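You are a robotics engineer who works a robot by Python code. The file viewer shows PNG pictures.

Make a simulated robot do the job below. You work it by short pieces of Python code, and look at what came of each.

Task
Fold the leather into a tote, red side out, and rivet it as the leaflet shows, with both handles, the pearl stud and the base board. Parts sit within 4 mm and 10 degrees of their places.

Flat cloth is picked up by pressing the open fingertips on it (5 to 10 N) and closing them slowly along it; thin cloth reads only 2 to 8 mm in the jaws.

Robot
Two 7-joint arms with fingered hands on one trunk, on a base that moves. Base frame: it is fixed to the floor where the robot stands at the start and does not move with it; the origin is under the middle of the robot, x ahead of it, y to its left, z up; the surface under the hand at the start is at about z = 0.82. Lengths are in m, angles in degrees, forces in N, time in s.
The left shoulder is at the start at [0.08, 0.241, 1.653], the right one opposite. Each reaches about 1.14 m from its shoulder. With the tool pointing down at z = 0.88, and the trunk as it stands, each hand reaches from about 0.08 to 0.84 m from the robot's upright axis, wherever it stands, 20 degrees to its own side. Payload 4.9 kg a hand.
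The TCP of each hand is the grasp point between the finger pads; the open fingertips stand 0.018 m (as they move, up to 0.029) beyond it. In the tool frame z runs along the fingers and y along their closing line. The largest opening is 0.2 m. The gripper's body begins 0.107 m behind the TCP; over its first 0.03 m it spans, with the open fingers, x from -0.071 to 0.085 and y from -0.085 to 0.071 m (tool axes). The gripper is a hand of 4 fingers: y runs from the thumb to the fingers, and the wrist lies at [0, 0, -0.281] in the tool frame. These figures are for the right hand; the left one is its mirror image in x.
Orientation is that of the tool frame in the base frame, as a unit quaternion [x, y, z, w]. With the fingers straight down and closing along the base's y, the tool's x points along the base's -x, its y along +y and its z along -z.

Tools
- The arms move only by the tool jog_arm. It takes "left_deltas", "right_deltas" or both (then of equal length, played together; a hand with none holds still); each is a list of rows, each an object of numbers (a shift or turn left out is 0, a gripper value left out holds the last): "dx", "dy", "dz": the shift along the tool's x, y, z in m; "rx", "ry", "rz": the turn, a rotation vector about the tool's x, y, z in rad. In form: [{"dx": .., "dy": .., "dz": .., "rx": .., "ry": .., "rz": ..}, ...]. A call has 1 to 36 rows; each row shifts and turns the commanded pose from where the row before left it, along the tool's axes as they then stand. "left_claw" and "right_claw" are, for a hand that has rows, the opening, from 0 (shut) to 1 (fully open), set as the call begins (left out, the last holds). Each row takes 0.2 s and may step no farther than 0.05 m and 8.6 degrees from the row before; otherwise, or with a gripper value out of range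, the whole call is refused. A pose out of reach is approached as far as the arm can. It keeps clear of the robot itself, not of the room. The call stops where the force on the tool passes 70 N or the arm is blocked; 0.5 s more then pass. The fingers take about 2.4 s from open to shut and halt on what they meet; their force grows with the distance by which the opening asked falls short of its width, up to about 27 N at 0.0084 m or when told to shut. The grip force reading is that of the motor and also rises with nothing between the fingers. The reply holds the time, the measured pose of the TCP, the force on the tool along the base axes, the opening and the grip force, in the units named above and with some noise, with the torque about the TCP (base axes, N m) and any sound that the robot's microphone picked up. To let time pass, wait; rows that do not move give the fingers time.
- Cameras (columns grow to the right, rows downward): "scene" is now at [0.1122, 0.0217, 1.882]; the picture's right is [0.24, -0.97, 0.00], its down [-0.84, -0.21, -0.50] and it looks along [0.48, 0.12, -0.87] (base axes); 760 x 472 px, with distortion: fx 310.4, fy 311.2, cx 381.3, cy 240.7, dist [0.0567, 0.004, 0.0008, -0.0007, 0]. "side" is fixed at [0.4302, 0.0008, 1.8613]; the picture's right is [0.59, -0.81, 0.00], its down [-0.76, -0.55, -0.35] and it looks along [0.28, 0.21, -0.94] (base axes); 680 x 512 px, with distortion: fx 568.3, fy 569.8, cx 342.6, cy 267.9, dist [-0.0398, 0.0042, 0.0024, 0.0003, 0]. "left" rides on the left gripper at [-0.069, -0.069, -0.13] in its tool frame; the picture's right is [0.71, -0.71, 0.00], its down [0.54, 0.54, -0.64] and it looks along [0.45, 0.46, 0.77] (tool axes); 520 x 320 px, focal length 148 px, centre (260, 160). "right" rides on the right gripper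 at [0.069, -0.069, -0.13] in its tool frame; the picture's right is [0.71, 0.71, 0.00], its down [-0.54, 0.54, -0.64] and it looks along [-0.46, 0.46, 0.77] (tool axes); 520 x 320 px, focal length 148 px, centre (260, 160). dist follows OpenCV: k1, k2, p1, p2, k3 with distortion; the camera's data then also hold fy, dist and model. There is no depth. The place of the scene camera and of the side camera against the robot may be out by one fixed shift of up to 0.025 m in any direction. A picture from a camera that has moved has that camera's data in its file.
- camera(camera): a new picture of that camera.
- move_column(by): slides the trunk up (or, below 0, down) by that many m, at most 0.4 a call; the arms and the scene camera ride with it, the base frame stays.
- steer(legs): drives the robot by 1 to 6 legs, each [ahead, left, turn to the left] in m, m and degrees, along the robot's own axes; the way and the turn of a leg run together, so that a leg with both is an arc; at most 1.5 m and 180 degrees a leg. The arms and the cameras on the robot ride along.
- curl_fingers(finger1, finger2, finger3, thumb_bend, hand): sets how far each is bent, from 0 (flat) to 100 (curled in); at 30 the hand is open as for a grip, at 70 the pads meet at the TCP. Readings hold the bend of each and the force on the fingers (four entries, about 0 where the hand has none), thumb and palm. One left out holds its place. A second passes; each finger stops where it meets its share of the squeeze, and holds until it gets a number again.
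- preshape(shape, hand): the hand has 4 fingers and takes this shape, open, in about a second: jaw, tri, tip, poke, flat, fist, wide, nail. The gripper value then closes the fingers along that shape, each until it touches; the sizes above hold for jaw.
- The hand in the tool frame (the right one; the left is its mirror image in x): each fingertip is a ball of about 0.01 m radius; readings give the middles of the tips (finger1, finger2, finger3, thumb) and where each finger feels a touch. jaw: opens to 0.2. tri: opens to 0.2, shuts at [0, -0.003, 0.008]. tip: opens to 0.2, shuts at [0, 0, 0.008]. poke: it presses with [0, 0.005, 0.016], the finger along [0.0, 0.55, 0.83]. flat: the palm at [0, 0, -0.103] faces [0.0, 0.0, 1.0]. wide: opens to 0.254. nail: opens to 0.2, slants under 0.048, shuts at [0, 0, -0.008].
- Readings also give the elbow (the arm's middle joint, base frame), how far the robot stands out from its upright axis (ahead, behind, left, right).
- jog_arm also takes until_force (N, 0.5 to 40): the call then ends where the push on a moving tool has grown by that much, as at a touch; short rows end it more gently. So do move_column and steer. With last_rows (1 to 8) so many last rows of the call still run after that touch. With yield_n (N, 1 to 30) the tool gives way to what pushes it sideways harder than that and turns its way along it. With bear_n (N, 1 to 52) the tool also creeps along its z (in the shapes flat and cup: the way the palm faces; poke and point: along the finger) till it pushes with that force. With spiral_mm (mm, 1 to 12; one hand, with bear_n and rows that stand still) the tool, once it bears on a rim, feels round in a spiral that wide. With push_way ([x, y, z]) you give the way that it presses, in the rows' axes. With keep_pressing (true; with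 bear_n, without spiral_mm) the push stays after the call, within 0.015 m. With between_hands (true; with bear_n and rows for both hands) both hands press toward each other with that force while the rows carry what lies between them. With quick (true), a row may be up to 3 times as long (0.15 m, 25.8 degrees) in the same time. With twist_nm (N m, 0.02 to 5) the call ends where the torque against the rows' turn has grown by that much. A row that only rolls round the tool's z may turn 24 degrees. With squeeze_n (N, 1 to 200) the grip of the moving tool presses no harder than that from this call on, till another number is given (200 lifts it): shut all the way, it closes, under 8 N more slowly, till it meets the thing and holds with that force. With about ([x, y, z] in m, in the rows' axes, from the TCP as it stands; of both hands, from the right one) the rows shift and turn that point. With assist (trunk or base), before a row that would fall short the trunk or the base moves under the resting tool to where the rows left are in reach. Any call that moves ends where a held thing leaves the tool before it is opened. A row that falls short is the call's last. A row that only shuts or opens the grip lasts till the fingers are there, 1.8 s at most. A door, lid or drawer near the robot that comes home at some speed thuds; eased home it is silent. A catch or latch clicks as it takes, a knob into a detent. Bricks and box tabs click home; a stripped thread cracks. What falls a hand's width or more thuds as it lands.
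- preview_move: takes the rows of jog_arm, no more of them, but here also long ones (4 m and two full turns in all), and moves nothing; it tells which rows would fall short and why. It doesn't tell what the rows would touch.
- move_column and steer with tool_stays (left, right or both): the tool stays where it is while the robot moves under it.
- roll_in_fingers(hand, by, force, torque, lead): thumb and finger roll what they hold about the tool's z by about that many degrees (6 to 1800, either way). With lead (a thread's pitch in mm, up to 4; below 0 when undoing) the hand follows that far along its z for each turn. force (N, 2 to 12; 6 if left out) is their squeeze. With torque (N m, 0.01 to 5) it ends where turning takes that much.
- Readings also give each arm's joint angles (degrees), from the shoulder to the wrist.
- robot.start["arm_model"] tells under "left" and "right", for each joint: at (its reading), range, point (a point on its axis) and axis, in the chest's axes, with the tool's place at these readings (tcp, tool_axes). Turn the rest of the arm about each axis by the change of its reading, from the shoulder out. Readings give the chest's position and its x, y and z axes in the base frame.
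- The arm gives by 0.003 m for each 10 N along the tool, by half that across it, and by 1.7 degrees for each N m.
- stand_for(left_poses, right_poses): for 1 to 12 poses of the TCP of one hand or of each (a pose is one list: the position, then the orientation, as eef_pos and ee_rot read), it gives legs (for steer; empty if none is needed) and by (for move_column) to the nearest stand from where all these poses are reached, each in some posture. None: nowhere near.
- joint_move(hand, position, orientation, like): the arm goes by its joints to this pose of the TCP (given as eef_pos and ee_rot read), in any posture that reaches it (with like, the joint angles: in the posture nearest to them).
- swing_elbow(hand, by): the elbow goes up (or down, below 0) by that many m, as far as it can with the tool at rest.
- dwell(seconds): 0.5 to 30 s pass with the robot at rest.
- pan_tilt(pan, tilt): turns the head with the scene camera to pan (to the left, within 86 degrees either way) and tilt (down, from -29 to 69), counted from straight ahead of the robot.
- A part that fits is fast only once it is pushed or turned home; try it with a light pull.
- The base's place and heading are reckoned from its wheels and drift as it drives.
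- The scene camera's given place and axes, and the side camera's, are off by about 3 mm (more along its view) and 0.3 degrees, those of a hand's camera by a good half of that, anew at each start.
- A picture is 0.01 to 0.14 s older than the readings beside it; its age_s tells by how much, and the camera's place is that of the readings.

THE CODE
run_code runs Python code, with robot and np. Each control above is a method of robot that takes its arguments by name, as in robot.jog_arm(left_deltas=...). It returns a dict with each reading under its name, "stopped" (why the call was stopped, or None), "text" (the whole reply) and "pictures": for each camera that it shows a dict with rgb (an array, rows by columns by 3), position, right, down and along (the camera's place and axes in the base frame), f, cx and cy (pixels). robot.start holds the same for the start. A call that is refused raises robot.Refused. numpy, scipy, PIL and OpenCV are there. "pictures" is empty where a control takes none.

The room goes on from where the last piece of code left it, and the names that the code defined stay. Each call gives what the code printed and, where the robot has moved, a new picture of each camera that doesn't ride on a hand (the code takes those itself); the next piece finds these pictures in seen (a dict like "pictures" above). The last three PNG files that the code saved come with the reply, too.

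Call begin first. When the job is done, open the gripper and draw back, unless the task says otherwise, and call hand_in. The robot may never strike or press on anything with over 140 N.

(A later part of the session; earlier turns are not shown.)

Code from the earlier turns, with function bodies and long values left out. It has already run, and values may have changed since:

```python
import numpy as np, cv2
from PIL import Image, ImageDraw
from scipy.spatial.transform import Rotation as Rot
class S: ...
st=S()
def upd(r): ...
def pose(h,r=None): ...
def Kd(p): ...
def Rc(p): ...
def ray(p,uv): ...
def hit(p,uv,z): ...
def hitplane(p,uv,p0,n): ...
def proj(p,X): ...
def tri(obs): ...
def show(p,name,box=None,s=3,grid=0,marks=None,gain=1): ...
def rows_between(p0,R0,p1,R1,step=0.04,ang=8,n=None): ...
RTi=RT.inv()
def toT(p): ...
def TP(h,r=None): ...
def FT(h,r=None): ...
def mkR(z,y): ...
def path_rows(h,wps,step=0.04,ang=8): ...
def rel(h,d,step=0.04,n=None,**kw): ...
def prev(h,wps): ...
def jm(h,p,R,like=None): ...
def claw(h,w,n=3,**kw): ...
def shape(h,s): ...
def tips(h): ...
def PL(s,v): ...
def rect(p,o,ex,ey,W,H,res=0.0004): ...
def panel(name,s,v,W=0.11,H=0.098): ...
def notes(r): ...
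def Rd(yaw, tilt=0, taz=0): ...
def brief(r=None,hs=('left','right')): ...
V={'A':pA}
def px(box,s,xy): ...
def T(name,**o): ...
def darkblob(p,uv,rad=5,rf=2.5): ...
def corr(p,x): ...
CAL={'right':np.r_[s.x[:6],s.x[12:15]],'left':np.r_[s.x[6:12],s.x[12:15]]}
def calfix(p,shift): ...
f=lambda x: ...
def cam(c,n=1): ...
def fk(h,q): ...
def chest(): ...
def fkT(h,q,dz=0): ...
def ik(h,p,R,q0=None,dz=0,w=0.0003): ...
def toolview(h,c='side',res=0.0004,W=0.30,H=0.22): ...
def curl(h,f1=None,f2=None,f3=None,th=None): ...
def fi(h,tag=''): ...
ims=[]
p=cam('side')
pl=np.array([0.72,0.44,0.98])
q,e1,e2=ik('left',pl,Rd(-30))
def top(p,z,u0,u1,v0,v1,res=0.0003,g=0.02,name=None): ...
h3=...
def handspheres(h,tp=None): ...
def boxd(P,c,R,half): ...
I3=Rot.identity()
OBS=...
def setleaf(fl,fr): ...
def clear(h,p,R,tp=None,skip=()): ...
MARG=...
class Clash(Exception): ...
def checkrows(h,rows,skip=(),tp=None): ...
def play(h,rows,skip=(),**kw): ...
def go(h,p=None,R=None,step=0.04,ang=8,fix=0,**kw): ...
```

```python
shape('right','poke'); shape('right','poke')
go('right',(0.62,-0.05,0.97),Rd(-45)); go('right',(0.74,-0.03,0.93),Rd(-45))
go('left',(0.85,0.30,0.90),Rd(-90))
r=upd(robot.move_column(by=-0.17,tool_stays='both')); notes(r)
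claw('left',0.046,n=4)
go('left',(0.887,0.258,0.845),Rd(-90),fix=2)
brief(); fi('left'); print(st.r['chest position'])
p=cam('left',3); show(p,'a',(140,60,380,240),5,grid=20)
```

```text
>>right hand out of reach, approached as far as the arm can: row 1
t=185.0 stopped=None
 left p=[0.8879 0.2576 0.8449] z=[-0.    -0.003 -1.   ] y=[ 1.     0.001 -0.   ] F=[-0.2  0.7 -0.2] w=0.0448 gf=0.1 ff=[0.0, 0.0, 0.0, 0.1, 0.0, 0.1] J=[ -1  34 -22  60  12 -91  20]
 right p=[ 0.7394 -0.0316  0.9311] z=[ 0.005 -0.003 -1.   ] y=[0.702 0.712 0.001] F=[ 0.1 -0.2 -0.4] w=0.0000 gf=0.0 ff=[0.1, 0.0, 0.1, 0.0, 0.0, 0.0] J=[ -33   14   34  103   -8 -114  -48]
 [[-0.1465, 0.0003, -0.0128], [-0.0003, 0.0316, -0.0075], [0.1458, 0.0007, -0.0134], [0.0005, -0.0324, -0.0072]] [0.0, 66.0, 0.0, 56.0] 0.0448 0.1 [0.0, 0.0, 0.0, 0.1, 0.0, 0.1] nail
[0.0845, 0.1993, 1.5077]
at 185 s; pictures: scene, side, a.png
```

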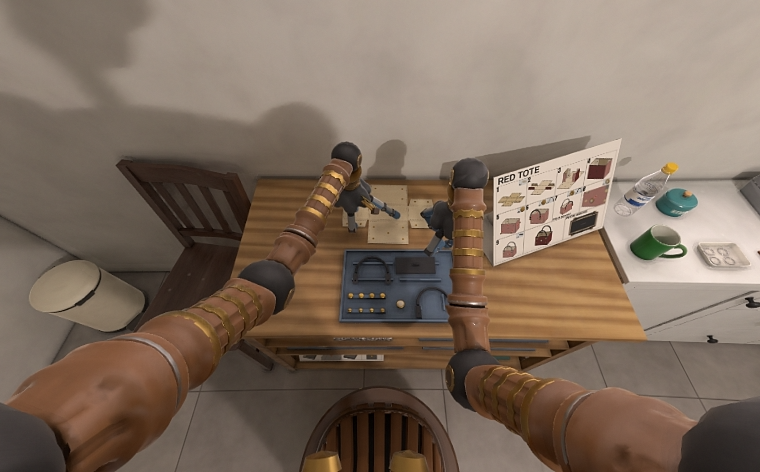

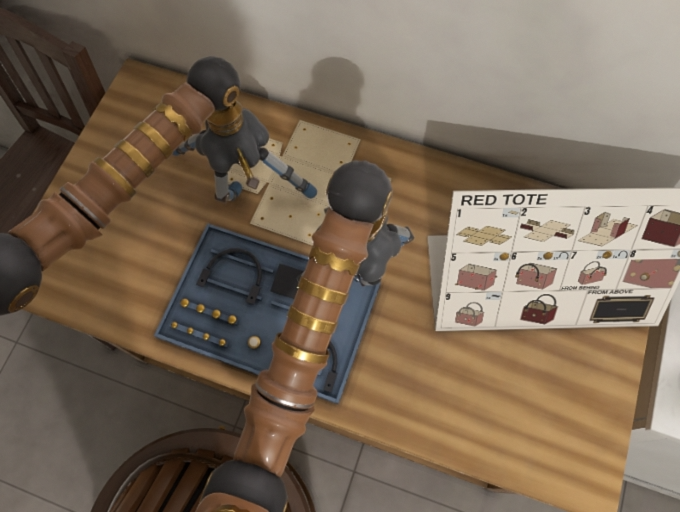

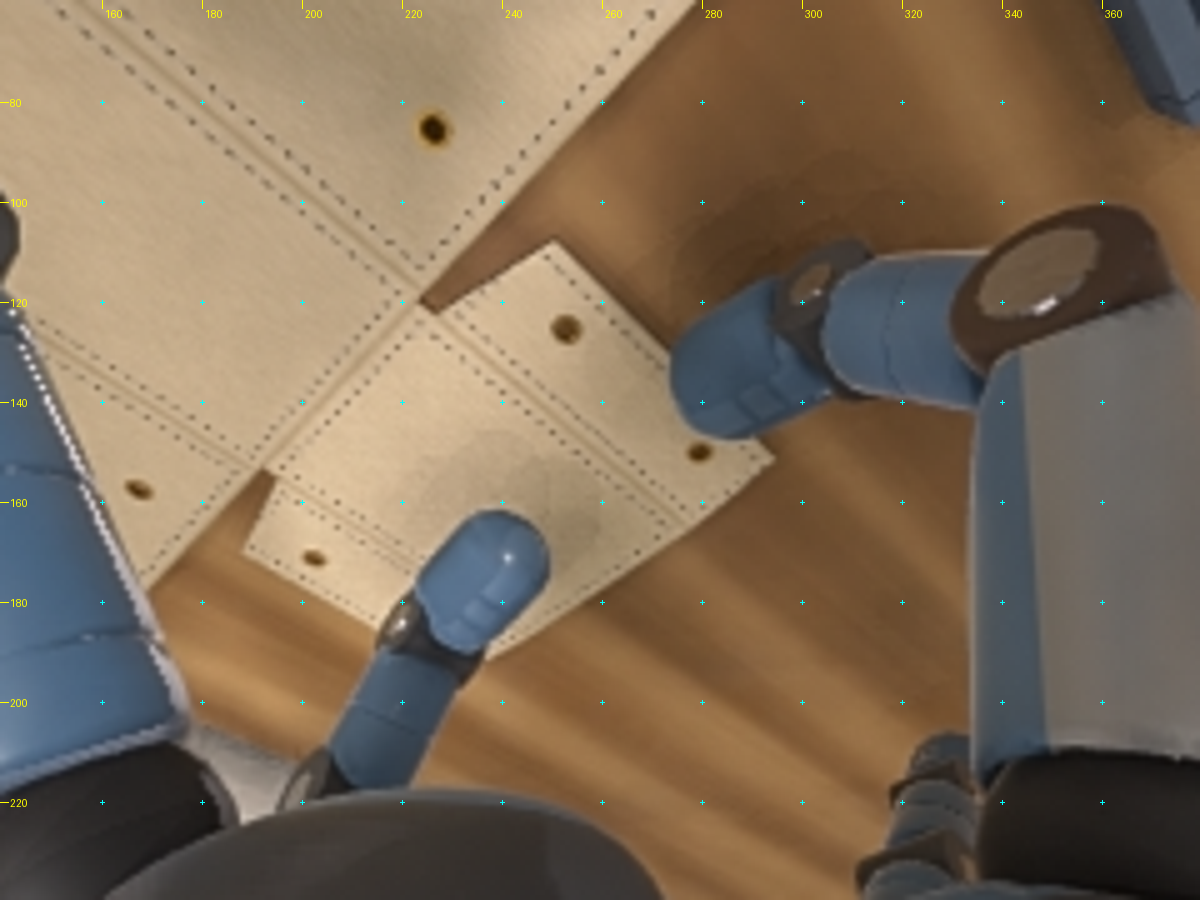

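```python
def touch(h,d,f=3,step=0.002,**kw):
    r=rel(h,d,step=step,until_force=f,**kw); return r
def still(h,n=4,**kw):
    return play(h,[dict(dx=0)]*n,**kw)
go('left',(0.84,0.38,0.835),Rd(-90),fix=1)
r=touch('left',(0,0,-0.018),3,0.001); brief(r,'left'); print([ (k,v) for k,v in r.items() if 'touch' in k or 'torque' in k])
r=still('left'); brief(r,'left'); print(tips('left')); print(r['text'])
rel('left',(0,0,0.012))
```

```text
>>stopped in row 18 (left hand): the force on the tool changed by as much as was asked; the commanded pose now lies on the row's line, as far along as the tool got
t=191.0 stopped=stopped in row 18 (left hand): the force on the tool changed by as much as was asked; the commanded pose now lies on the row's line, as far along as the tool got
 left p=[0.8408 0.3801 0.8219] z=[-0.002  0.003 -1.   ] y=[ 1.     0.005 -0.002] F=[-0.2 -0.4  0.6] w=0.0471 gf=0.1 ff=[0.0, 0.7, 0.0, 0.0, 0.0, 0.0] J=[ 11  24 -21  72   8 -94   9]
[('left_ft_torque', [-0.01, -0.02, -0.04]), ('left_touch', [None, [-0.0017, 0.0299, 0.0024], None, None]), ('right_ft_torque', [0.02, 0.02, 0.06])]
t=191.9 stopped=None
 left p=[0.8408 0.3801 0.822 ] z=[-0.002  0.003 -1.   ] y=[ 1.     0.005 -0.002] F=[-0.1 -0.9  1.6] w=0.0470 gf=0.2 ff=[0.0, 1.2, 0.1, 0.0, 0.1, 0.0] J=[ 11  24 -21  72   8 -94   9]
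[[0.8419 0.2336 0.8343]
 [0.8725 0.3799 0.8294]
 [0.8409 0.5258 0.8359]
 [0.8081 0.3798 0.8297]]
t: 191.9
left_eef_pos: [0.6951, 0.6069, 0.822]
left_ee_rot: [0.594, 0.804, 0.0, -0.002]
left_ft_force: [0.2, -0.9, 1.6]
left_mean force: [-0.22, -0.14, 1.03]
left_ft_torque: [-0.01, 0.0, 0.0]
left_gripper_width: 0.047
left_gripper_force: 0.2
left_shape: nail
left_bend: [0.0, 66.0, 0.0, 55.0]
left_finger forces: [0.0, 1.2, 0.1, 0.0, 0.1, 0.0]
left_fingertips: [[-0.1465, 0.0003, -0.0128], [-0.0003, 0.0316, -0.0075], [0.1458, 0.0007, -0.0134], [-0.0001, -0.0328, -0.0076]]
left_touch: [-, [-0.0018, 0.0292, 0.0024], -, -]
left_joint angles: [10.8, 24.1, -20.9, 71.6, 8.1, -94.1, 8.9]
left_elbow: [0.2811, 0.5403, 1.1161]
right_eef_pos: [0.717, 0.1834, 0.9305]
right_ee_rot: [0.24, 0.971, 0.0, 0.003]
right_ft_force: [-0.5, 0.0, -0.7]
right_mean force: [0.0, 0.18, 0.17]
right_ft_torque: [0.0, 0.0, -0.03]
right_gripper_width: 0.0
right_gripper_force: 0.0
right_shape: poke
right_bend: [75.0, 75.0, 75.0, 81.0]
right_finger forces: [0.0, 0.1, 0.0, 0.0, 0.0, 0.0]
right_fingertips: [[0.0334, 0.0007, -0.0389], [0.0002, 0.0337, -0.0392], [-0.034, -0.0008, -0.0385], [0.0007, 0.0002, 0.0076]]
right_joint angles: [-32.9, 13.7, 33.6, 103.0, -8.4, -113.8, -48.4]
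right_elbow: [0.3278, 0.0803, 1.0821]
left joints allow a turn about the tool's z of: [210.0, -170.0]
trunk travel left (down, up): [-0.526, 0.314]
robot x, y, heading: [0.0741, 0.1991, 16.8]
stands out: [0.808, 0.3, 0.369, 0.349]
chest position: [0.0817, 0.199, 1.5091]
chest axes: [[0.9556, 0.2947, -0.004], [-0.2947, 0.9556, -0.0002], [0.0037, 0.0014, 1.0]]
head pan, tilt: [0.0, 58.0]
at 193 s; pictures: scene, side
```

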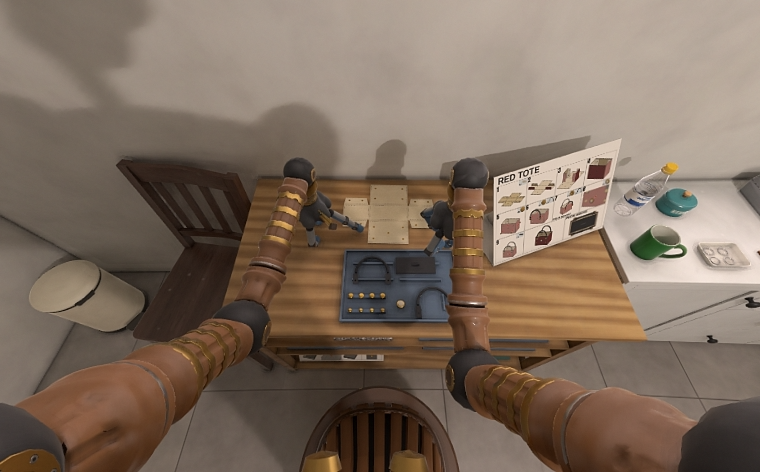

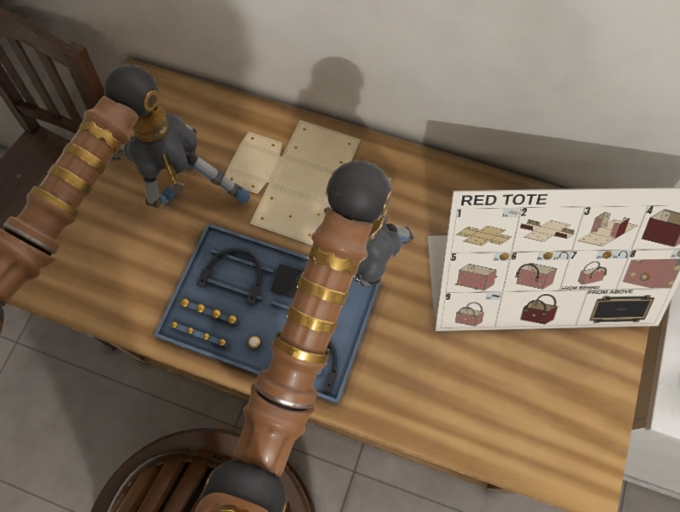

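```python
def fing(h):
    r=st.r; p,R=TP(h)
    print('  ff',r[h+'_finger forces'],'w',r[h+'_gripper_width'],'gf',r[h+'_gripper_force'],'meanF',RTi.apply(r.get(h+'_mean force',r[h+'_ft_force'])).round(1),'p',p,'tips',tips(h)[[1,3]].round(4).tolist(),'touch',[None if t is None else (p+R.apply(t)).round(4).tolist() for t in r.get(h+'_touch',[])])
go('left',(0.884,0.258,0.834),Rd(-90,2.5,0),fix=1)
r=still('left',8,bear_n=3); fing('left')
ims=[cam('left',2)['rgb'][60:220,160:360]]
for w in (0.034,0.022):
    r=claw('left',w,n=5,bear_n=3,squeeze_n=5); fing('left'); ims.append(cam('left',2)['rgb'][60:220,160:360])
show(np.hstack(ims),'a',s=3)
```

```text
ff [0.0, 0.0, 0.0, 0.0, 0.1, 0.1] w 0.0483 gf 0.0 meanF [-0.   0.  -0.3] p [0.885  0.2582 0.8252] tips [[0.9181, 0.2581, 0.835], [0.8519, 0.258, 0.8314]] touch []
  ff [0.0, 0.9, 0.0, 0.0, 2.5, 0.0] w 0.0346 gf 0.0 meanF [-0.3  0.2  1.5] p [0.8845 0.258  0.8233] tips [[0.9102, 0.2585, 0.8331], [0.8581, 0.2576, 0.8301]] touch [None, [0.905, 0.2601, 0.8231], None, [0.8568, 0.2577, 0.8215]]
  >>stopped in row 3 (left hand): the held thing left the tool; the commanded pose is now the measured one
  ff [2.7, 0.0, 3.0, 0.0, 0.1, 0.1] w 0.0247 gf 4.7 meanF [-0.6 -0.9  0.1] p [0.8842 0.2579 0.8231] tips [[0.9032, 0.2579, 0.8346], [0.8636, 0.2582, 0.8321]] touch [[0.8843, 0.1205, 0.8223], None, [0.8844, 0.3929, 0.8186], None]
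at 200 s; pictures: scene, side, a.png
```

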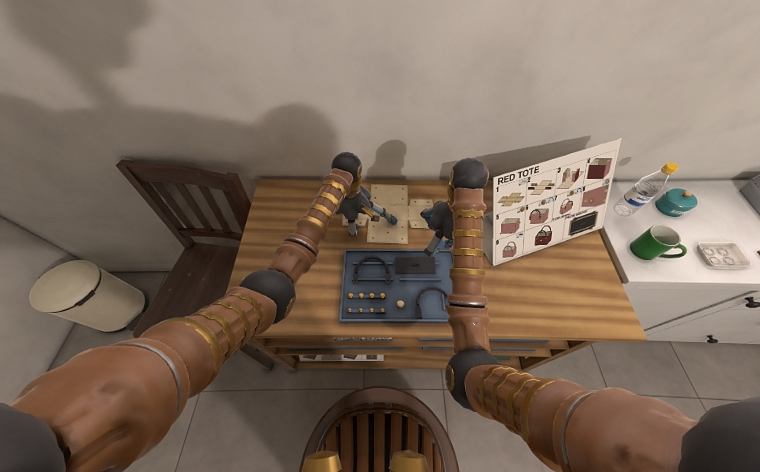

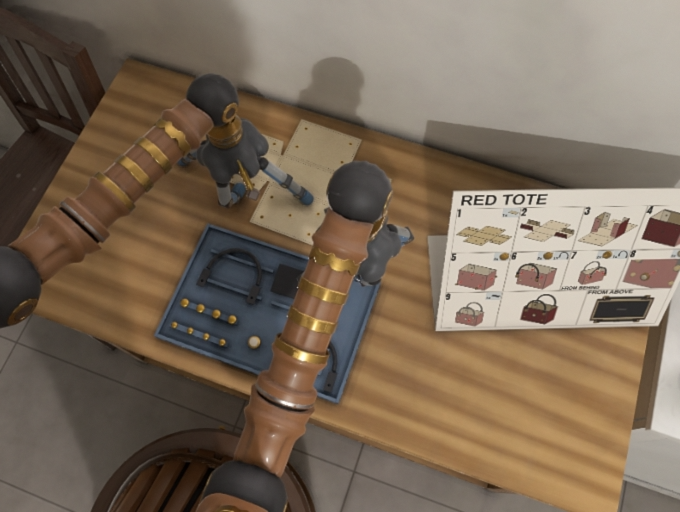

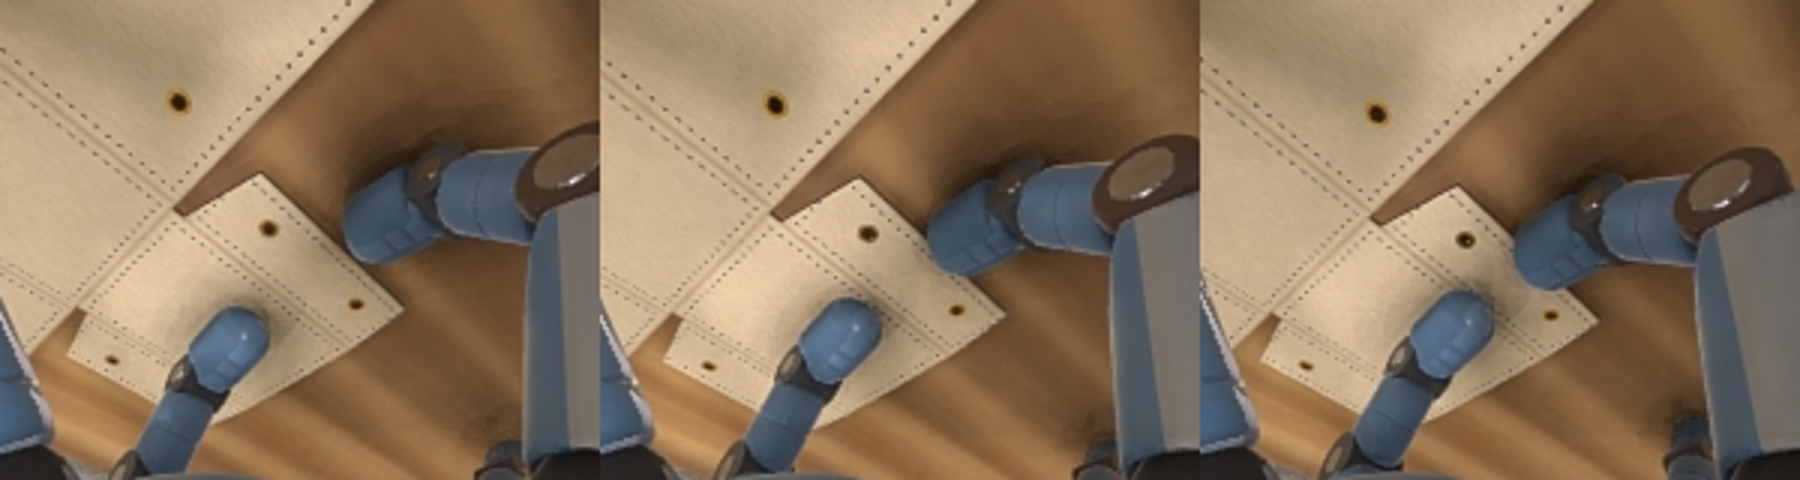

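```python
rel('left',(0,0,0.03),claw=0.2)
shape('left','tip'); claw('left',0.15,n=6,squeeze_n=200)
go('left',(0.932,0.262,0.86),Rd(-90),fix=1)
p=cam('left',3); top(p,0.8235,0.84,1.02,0.16,0.32,res=0.0002,g=0.01,name='a'); fi('left'); brief(None,'left')
```

```text
[[-0.1465, 0.0004, -0.0136], [-0.0001, 0.0851, 0.0089], [0.1458, 0.0002, -0.0137], [0.0005, -0.0851, 0.0077]] [0.0, 40.0, 0.0, 41.0] 0.1502 0.0 [0.0, 0.0, 0.1, 0.0, 0.1, 0.1] tip
t=206.1 stopped=None
 left p=[0.9317 0.2622 0.8602] z=[ 0.006 -0.001 -1.   ] y=[1.    0.003 0.006] F=[ 0.3 -0.1  0.2] w=0.1502 gf=0.0 ff=[0.0, 0.0, 0.1, 0.0, 0.1, 0.1] J=[ -3  41 -20  49  13 -88  18]
at 206 s; pictures: scene, side, a.png
```

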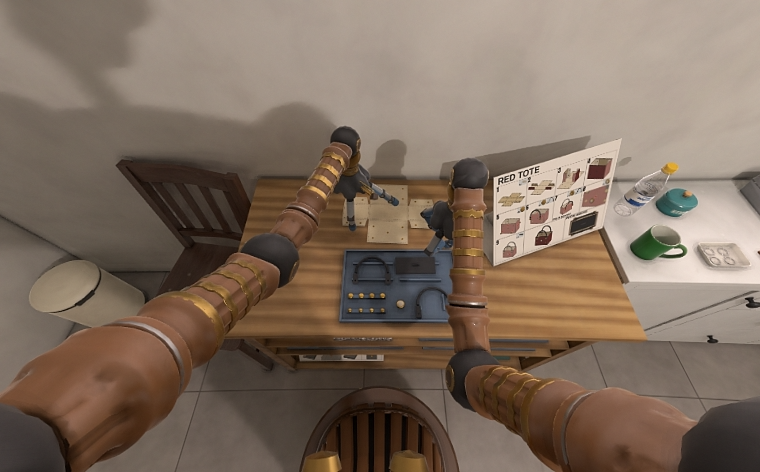

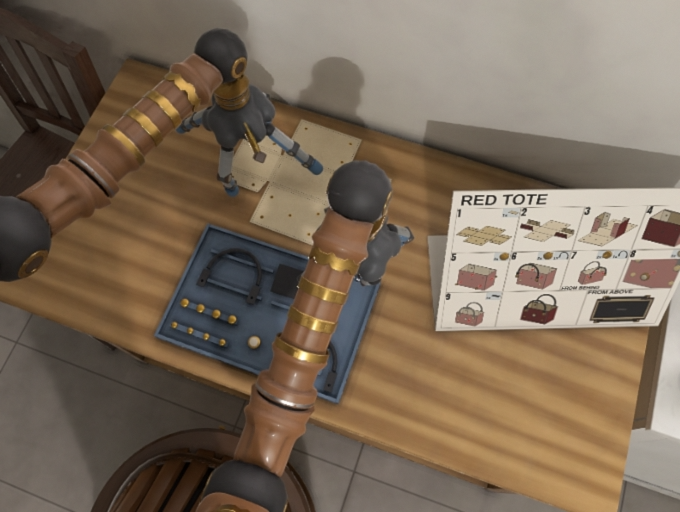

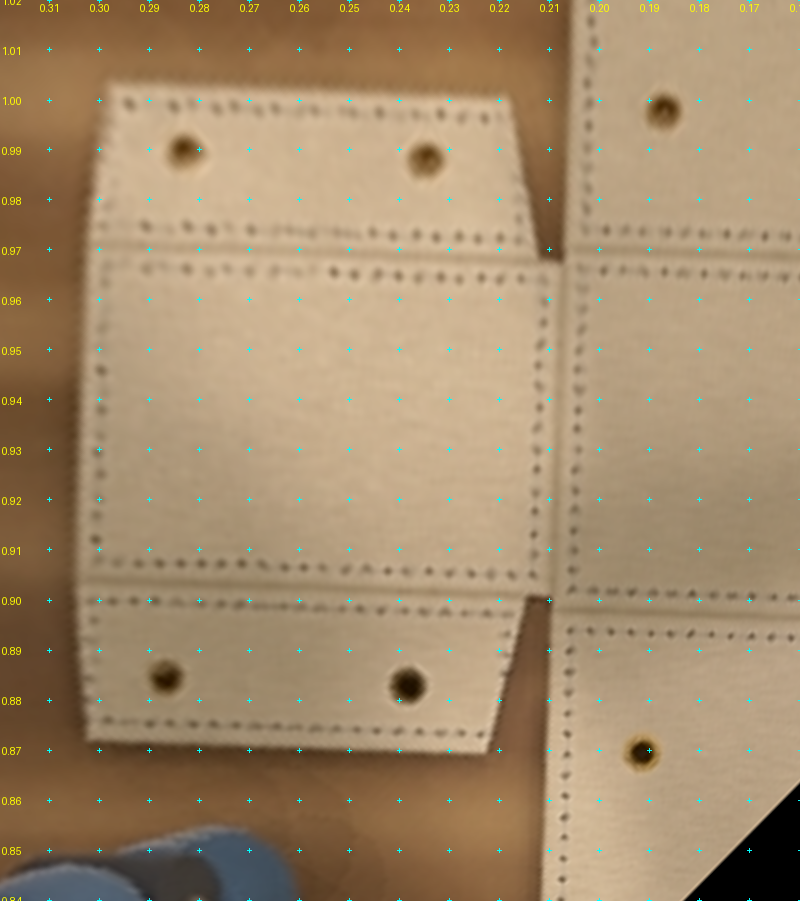

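```python
def hc(h,box=(130,40,390,240),n=2): return cam(h,n)['rgb'][box[1]:box[3],box[0]:box[2]]
go('left',(0.9362,0.266,0.842),Rd(-91.7),fix=1)
r=touch('left',(0,0,-0.008),2,0.001); fing('left')
r=still('left',5,bear_n=3); fing('left')
ims=[hc('left')]
r=claw('left',0.11,n=6,bear_n=3,squeeze_n=4); fing('left'); ims.append(hc('left')); fi('left')
show(np.hstack(ims),'a',s=3)
```

```text
>>stopped in row 5 (left hand): the force on the tool changed by as much as was asked; the commanded pose now lies on the row's line, as far along as the tool got
  ff [0.0, 0.0, 0.0, 0.0, 0.0, 0.1] w 0.1489 gf 0.0 meanF [ 0.5 -0.1 -0.6] p [0.9354 0.2658 0.8389] tips [[1.0205, 0.2631, 0.8311], [0.8504, 0.269, 0.8311]] touch []
  ff [0.1, 2.6, 0.0, 0.1, 0.1, 0.1] w 0.1496 gf 0.0 meanF [-0.4  0.   2.8] p [0.9361 0.2661 0.8389] tips [[1.02, 0.2637, 0.8313], [0.8511, 0.2696, 0.8306]] touch [None, [1.024, 0.2645, 0.8202], None, None]
  ff [0.0, 4.1, 0.0, 0.0, 1.5, 0.0] w 0.1091 gf 2.1 meanF [0.4 0.  3.6] p [0.9372 0.2664 0.839 ] tips [[1.0023, 0.2638, 0.8309], [0.8742, 0.2679, 0.8312]] touch [None, [1.0017, 0.2658, 0.821], None, [0.875, 0.2676, 0.8215]]
 [[-0.1308, 0.0006, -0.0015], [-0.0004, 0.0651, 0.0084], [0.134, -0.0001, -0.0031], [-0.0006, -0.063, 0.0075]] [16.0, 48.0, 13.0, 48.0] 0.1091 2.1 [0.0, 4.1, 0.0, 0.0, 1.5, 0.0] tip
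at 212 s; pictures: scene, side, a.png
```

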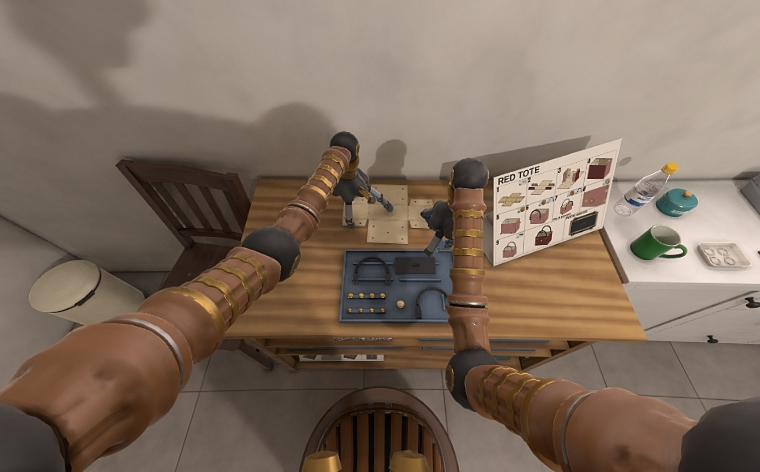

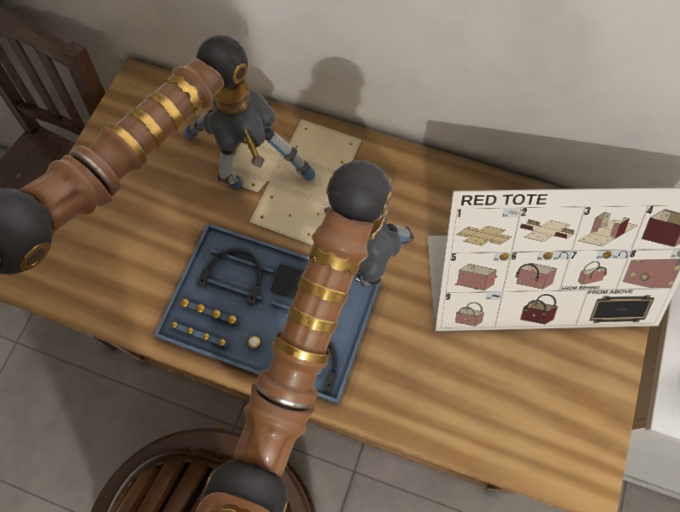

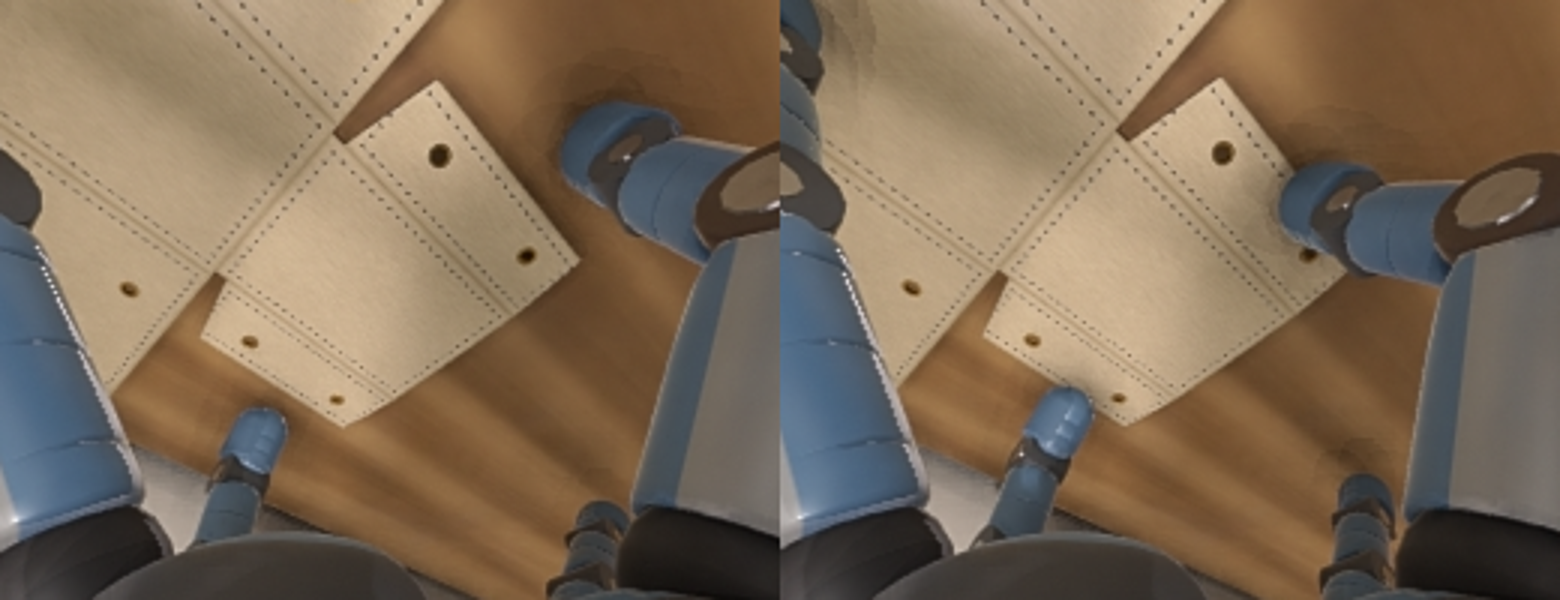

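```python
rel('left',(0,0,0.03),claw=0.65,squeeze_n=200)
go('left',(0.93,0.33,0.87),Rd(-60))
shape('left','nail'); claw('left',0.044,n=8)
# thumb is at -y: with yaw 0 the finger (y+) is on the outer (+v) side
go('left',(0.925,0.297,0.84),Rd(-1.7,5,-90),fix=1)
go('right',(0.85,0.04,0.90),Rd(-45)); go('right',(0.93,0.05,0.85),Rd(-45),fix=1)
r=touch('right',(0,0,-0.016),3,0.001); r=still('right',6,bear_n=12,keep_pressing=True); fing('right')
r=touch('left',(0,0,-0.018),2,0.001); r=still('left',5,bear_n=3); fing('left')
print(clear('left',*TP('left')))
show(hc('left'),'a',s=4)
```

```text
>>stopped in row 12 (right hand): the force on the tool changed by as much as was asked; the commanded pose now lies on the row's line, as far along as the tool got
  ff [0.0, 0.1, 0.0, 0.0, 9.7, 0.0] w 0.0 gf 0.1 meanF [-2.4 -1.3  7.4] p [0.9312 0.0535 0.8419] tips [[0.9549, 0.0779, 0.8808], [0.9305, 0.0545, 0.834]] touch [None, None, None, [0.9315, 0.0529, 0.8227]]
  >>stopped in row 19 (left hand): the force on the tool changed by as much as was asked; the commanded pose now lies on the row's line, as far along as the tool got
  ff [0.1, 2.5, 0.1, 0.0, 0.0, 0.0] w 0.0459 gf 0.1 meanF [-0.5  0.4  2.9] p [0.9273 0.2988 0.8243] tips [[0.928, 0.3312, 0.8291], [0.9266, 0.2671, 0.8351]] touch [None, [0.9281, 0.331, 0.8206], None, None]
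{'wall': 0.01114335272928429, 'table': -0.0013746102761551162, 'tray': 0.009858161981109984, 'chairback': 0.25294087243766417, 'cabinet': 0.8276089278277038, 'leaflet': 0.3946042354574449, 'leafbase': 0.34702964303687395, 'other': 0.09397397095280514}
at 237 s; pictures: scene, side, a.png
```

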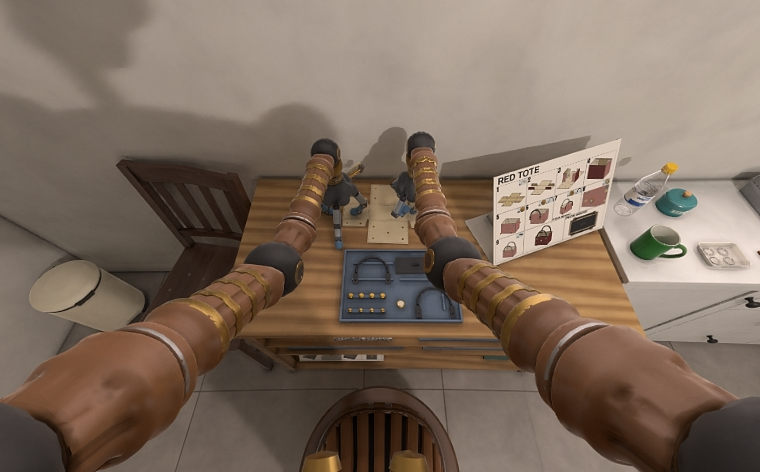

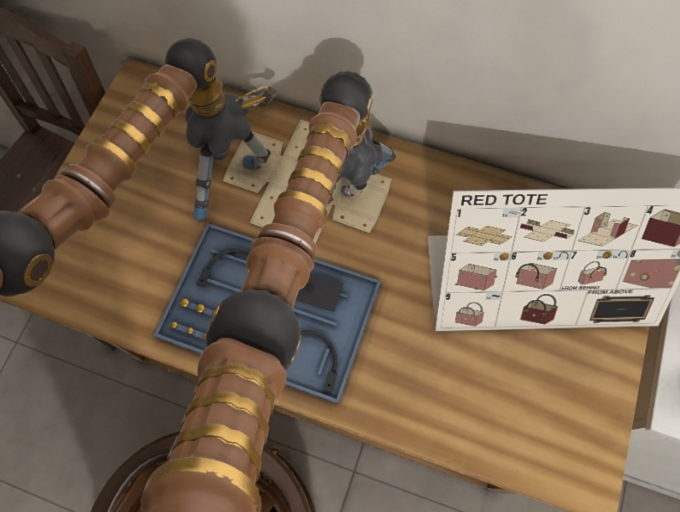

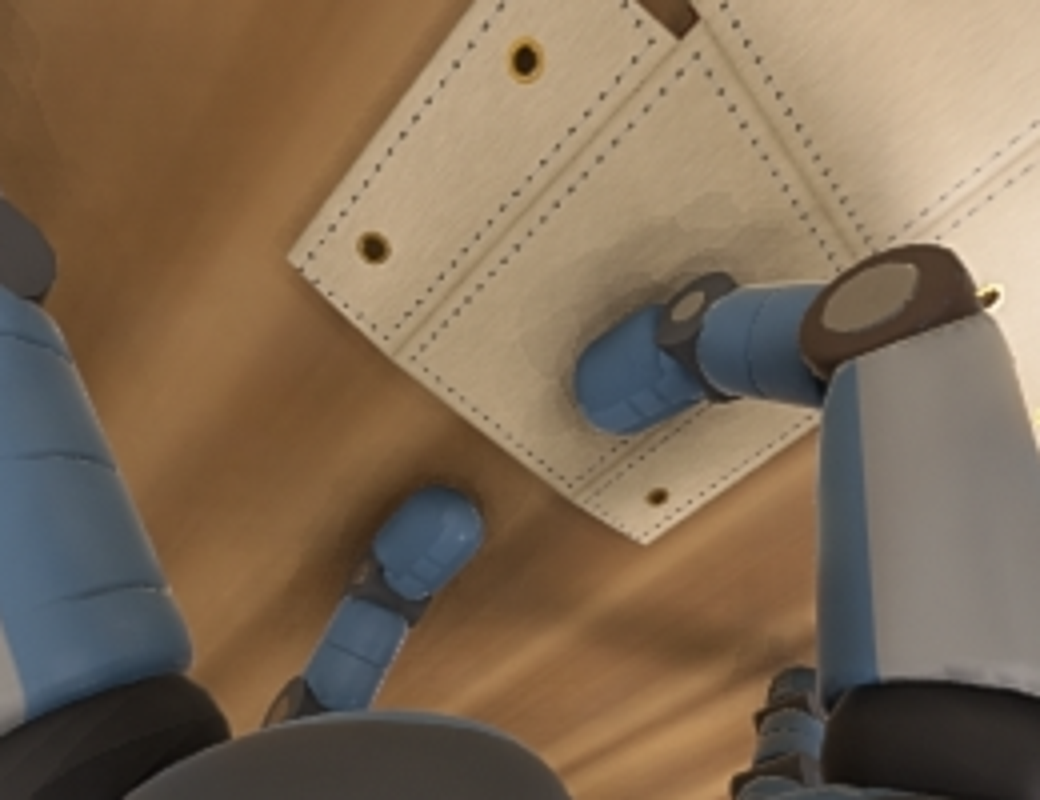

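```python
def f2(h,i=1):
    r=st.r; p,R=TP(h); t=r.get(h+'_touch',[None]*4); t=t[i] if t else None
    tp=tips(h)[i]
    print('  tip',tp,'touch-tip',None if t is None else ((p+R.apply(t)-tp)*1000).round(1),'ff',r[h+'_finger forces'],'F',RTi.apply(r.get(h+'_mean force',r[h+'_ft_force'])).round(1),'w',r[h+'_gripper_width'])
rel('left',(0,-0.012,0),step=0.003); f2('left')
ims=[]
for i in range(8):
    p0,R0=TP('left')
    play('left',rows_between(p0,R0,p0+[0,-0.002,0],R0,n=1)+[dict(dx=0)]*3); f2('left')
    if i%2: ims.append(hc('left',(180,110,300,210)))
show(np.hstack(ims),'a',s=4)
```

```text
tip [0.9283 0.3192 0.8308] touch-tip [ 0.2  0.  -8. ] ff [0.0, 3.0, 0.1, 0.0, 0.1, 0.0] F [0.  0.8 3.1] w 0.0464
  tip [0.9289 0.317  0.8296] touch-tip [-0.1  0.4 -9. ] ff [0.0, 2.6, 0.0, 0.0, 0.1, 0.0] F [0.2 1.  3.4] w 0.0459
  tip [0.9272 0.3158 0.8296] touch-tip [-0.3  0.  -8.6] ff [0.0, 3.1, 0.1, 0.0, 0.0, 0.0] F [-0.3  0.9  2.8] w 0.0468
  tip [0.9264 0.314  0.8293] touch-tip [ 0.7 -0.1 -9.8] ff [0.0, 3.0, 0.1, 0.0, 0.0, 0.0] F [-0.1  1.2  2.9] w 0.0468
  tip [0.9276 0.312  0.8298] touch-tip [  0.1   0.3 -10.8] ff [0.0, 3.2, 0.0, 0.0, 0.1, 0.0] F [0.5 1.4 3.4] w 0.0462
  tip [0.9278 0.3121 0.8294] touch-tip [-0.6 -1.3 -9.1] ff [0.1, 4.4, 0.1, 0.0, 0.0, 0.0] F [0.6 1.9 4.5] w 0.0462
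  tip [0.9274 0.3111 0.8298] touch-tip [ -0.2  -2.  -10.1] ff [0.0, 5.7, 0.0, 0.1, 0.0, 0.0] F [-0.2  3.1  4.3] w 0.0467
  tip [0.9276 0.3097 0.8294] touch-tip [ 0.  -2.7 -8.4] ff [0.1, 10.2, 0.1, 0.0, 0.1, 0.0] F [-1.   6.9  5.6] w 0.0488
  tip [0.9275 0.3093 0.8298] touch-tip [-0.7 -5.2 -8.8] ff [0.0, 14.5, 0.0, 0.0, 0.0, 0.0] F [-2.2 10.5  6.6] w 0.0494
at 247 s; pictures: scene, side, a.png
```

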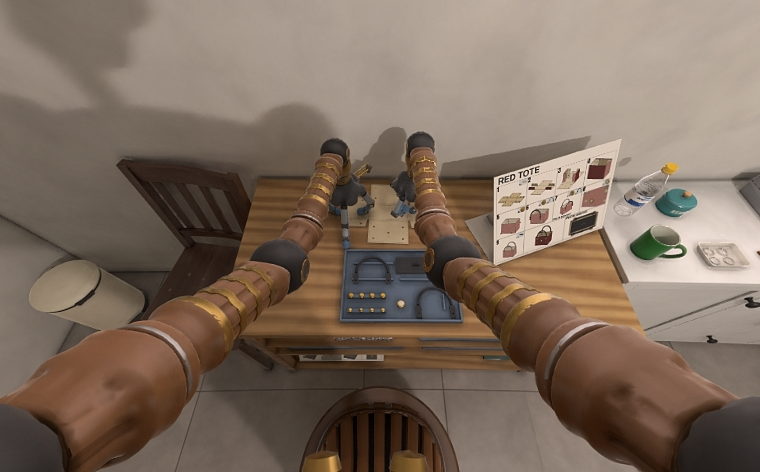

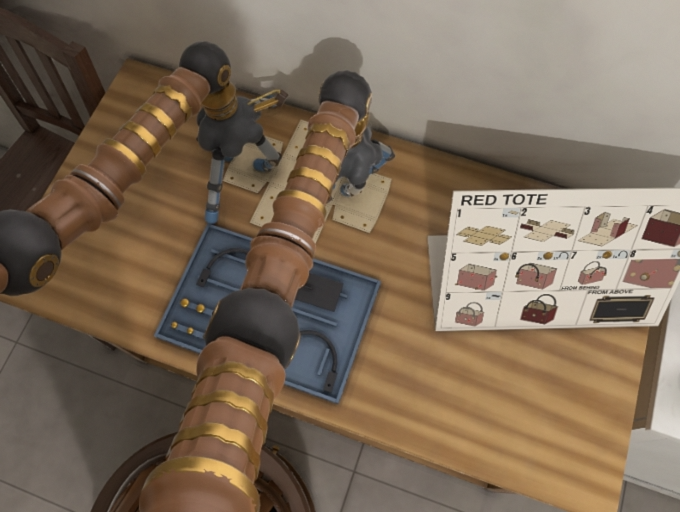

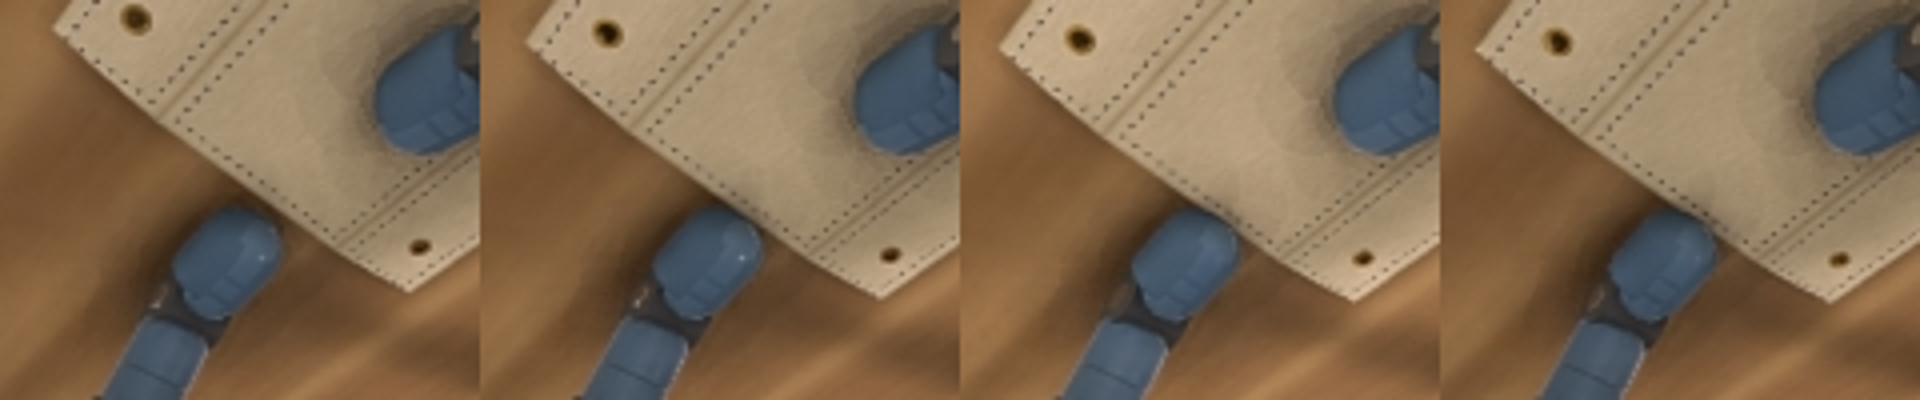

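```python
def nudge(h,d,n=1,hold=3,**kw):
    p0,R0=TP(h)
    return play(h,rows_between(p0,R0,p0+np.array(d,float),R0,n=n)+[dict(dx=0)]*hold,**kw)
ims=[]
for i in range(6):
    nudge('left',(0,0,0.0015)); f2('left')
    if i%2: ims.append(hc('left',(180,110,300,210)))
show(np.hstack(ims),'a',s=4); fing('right')
```

```text
tip [0.9282 0.3088 0.8302] touch-tip [-1.7 -4.  -8.8] ff [0.0, 16.0, 0.0, 0.0, 0.0, 0.0] F [-1.9 12.2  4. ] w 0.0464
  tip [0.9282 0.3093 0.8295] touch-tip [-2.5 -7.  -8.5] ff [0.1, 14.1, 0.0, 0.0, 0.0, 0.0] F [-1.1 12.6  1.9] w 0.0462
  tip [0.9278 0.3087 0.8309] touch-tip [-2.  -6.9 -8.9] ff [0.0, 12.6, 0.0, 0.0, 0.0, 0.0] F [ 0.  12.4 -0.3] w 0.046
  tip [0.9292 0.3094 0.8322] touch-tip [-1.2 -6.5 -8.5] ff [0.0, 14.2, 0.0, 0.0, 0.0, 0.0] F [ 0.2 13.8  0.1] w 0.0462
  tip [0.9267 0.3093 0.834 ] touch-tip [-2.  -6.9 -8.6] ff [0.1, 13.9, 0.0, 0.0, 0.0, 0.0] F [-0.  14.1  0.8] w 0.0462
  tip [0.9272 0.3078 0.8358] touch-tip [-0.2 -8.3 -8. ] ff [0.1, 12.3, 0.0, 0.0, 0.0, 0.1] F [ 0.2 12.   0. ] w 0.0464
  ff [0.0, 0.0, 0.0, 0.1, 12.3, 0.0] w 0.0 gf 0.0 meanF [-0.4 -2.8 12.9] p [0.9337 0.0532 0.8414] tips [[0.9573, 0.0775, 0.8804], [0.9338, 0.0535, 0.8338]] touch [None, None, None, [0.9319, 0.054, 0.8223]]
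at 254 s; pictures: scene, side, a.png
```

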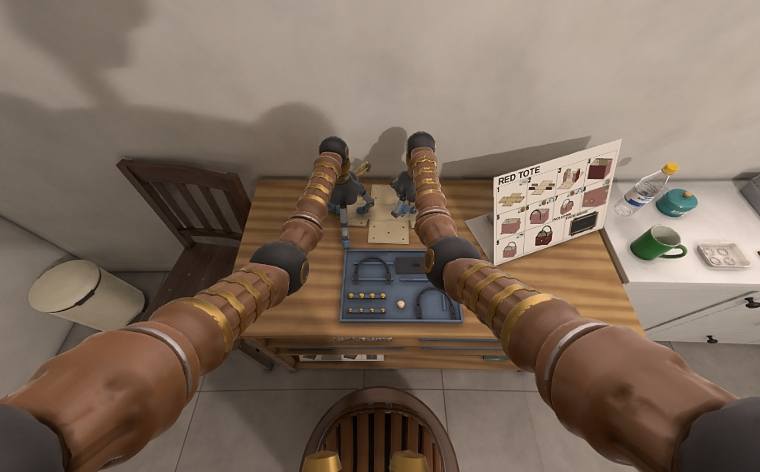

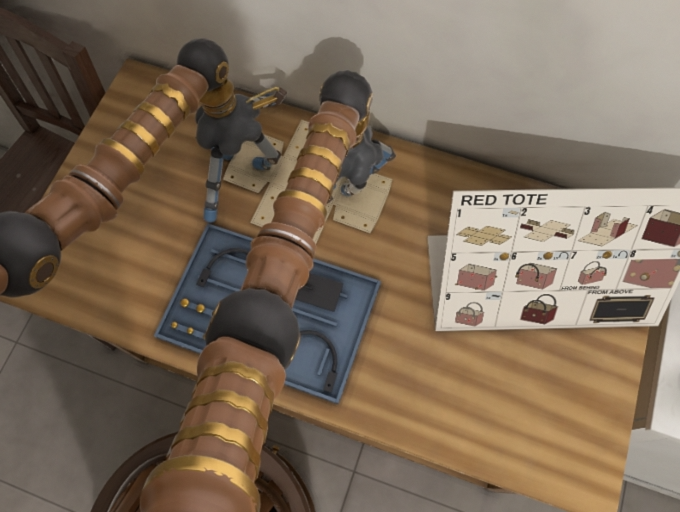

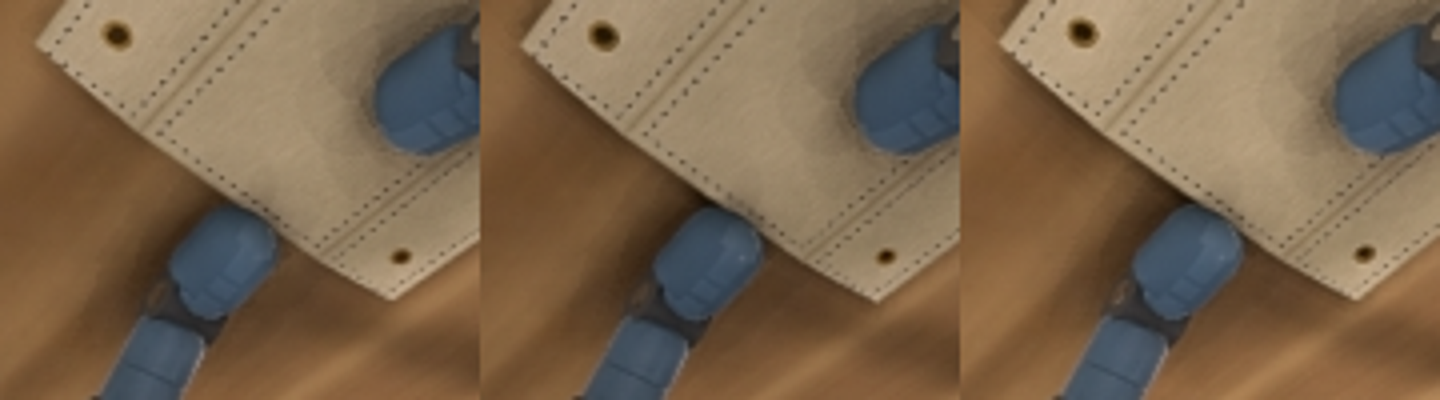

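```python
def arcrows(h,out,Rr,a0,a1,da=2.5,dr=0):
    # translate along an arc: out = unit horizontal direction from hinge to the edge when flat
    p0,R0=TP(h); out=np.array(out,float); n=max(1,int(np.ceil(abs(a1-a0)/da))); rows=[]
    P=lambda a,r: r*(out*np.cos(np.radians(a))+np.array([0,0,np.sin(np.radians(a))]))
    for i in range(n):
        d=R0.inv().apply(P(a0+(a1-a0)*(i+1)/n,Rr+dr*(i+1)/n)-P(a0+(a1-a0)*i/n,Rr+dr*i/n))
        rows.append(dict(dx=float(d[0]),dy=float(d[1]),dz=float(d[2])))
    return rows
ims=[]
for a0,a1,dr in((3.5,12,0.002),(12,25,0),(25,40,0)):
    play('left',arcrows('left',(0.03,1,0),0.089,a0,a1,dr=dr)+[dict(dx=0)]*3); f2('left'); ims.append(hc('left',(150,60,350,220)))
show(np.hstack(ims),'a',s=3)
```

```text
tip [0.9284 0.3061 0.8517] touch-tip [-0.9 -6.3 -9.8] ff [0.0, 9.6, 0.0, 0.1, 0.1, 0.1] F [-0.3 10.4  2.5] w 0.0451
  tip [0.9282 0.2986 0.8701] touch-tip [-1.9 -6.9 -9.2] ff [0.1, 8.1, 0.0, 0.0, 0.0, 0.0] F [-0.9  7.5  3.7] w 0.0457
  tip [0.9284 0.2862 0.8907] touch-tip [-0.9 -8.2 -8. ] ff [0.0, 7.7, 0.0, 0.0, 0.0, 0.0] F [-1.3  6.2  5.1] w 0.0462
at 260 s; pictures: scene, side, a.png
```

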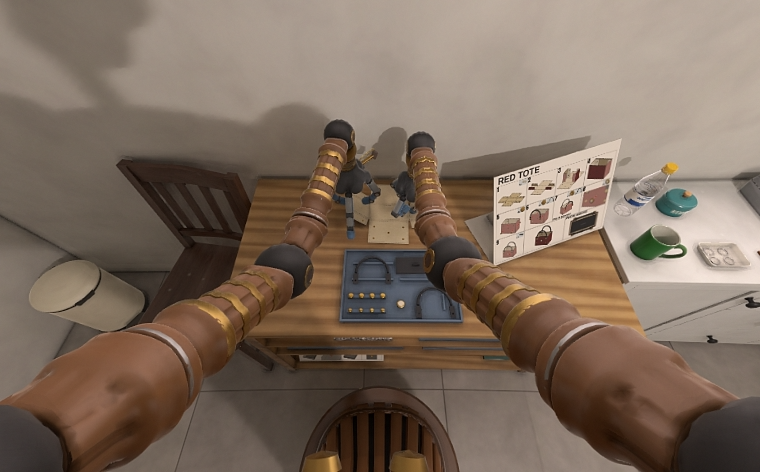

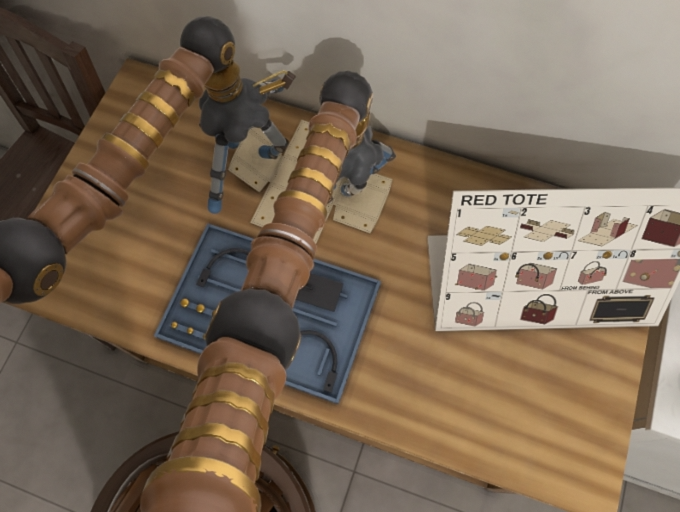

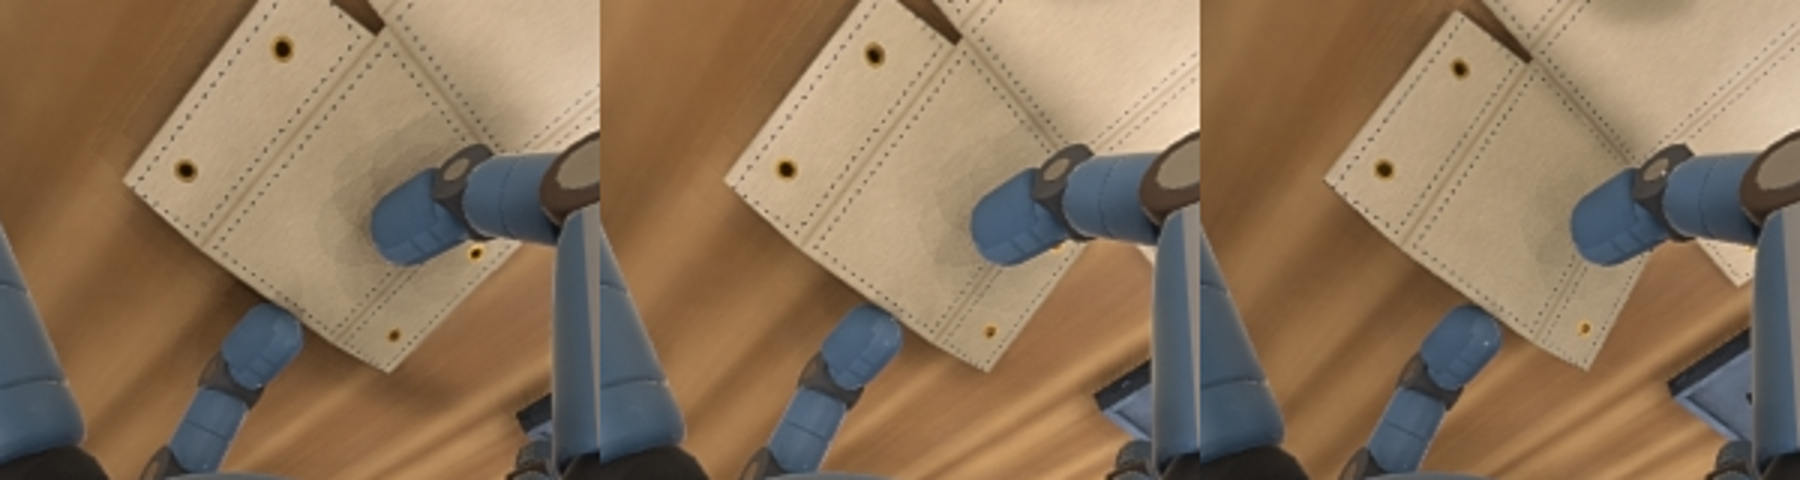

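```python
nudge('left',(0,0.010,0.008),n=3,hold=5); f2('left')
p1=cam('left',2)
nudge('left',(0,0.04,0.0),n=2,hold=3)
p2=cam('left',2)
show(p1,'a',(150,60,350,220),5,grid=20); show(p2,'b',(150,60,350,220),5,grid=20)
```

```text
tip [0.9265 0.2947 0.897 ] touch-tip None ff [0.0, 0.0, 0.0, 0.0, 0.0, 0.0] F [-0.1  0.1  0.1] w 0.0465
at 263 s; pictures: scene, side, a.png, b.png
```

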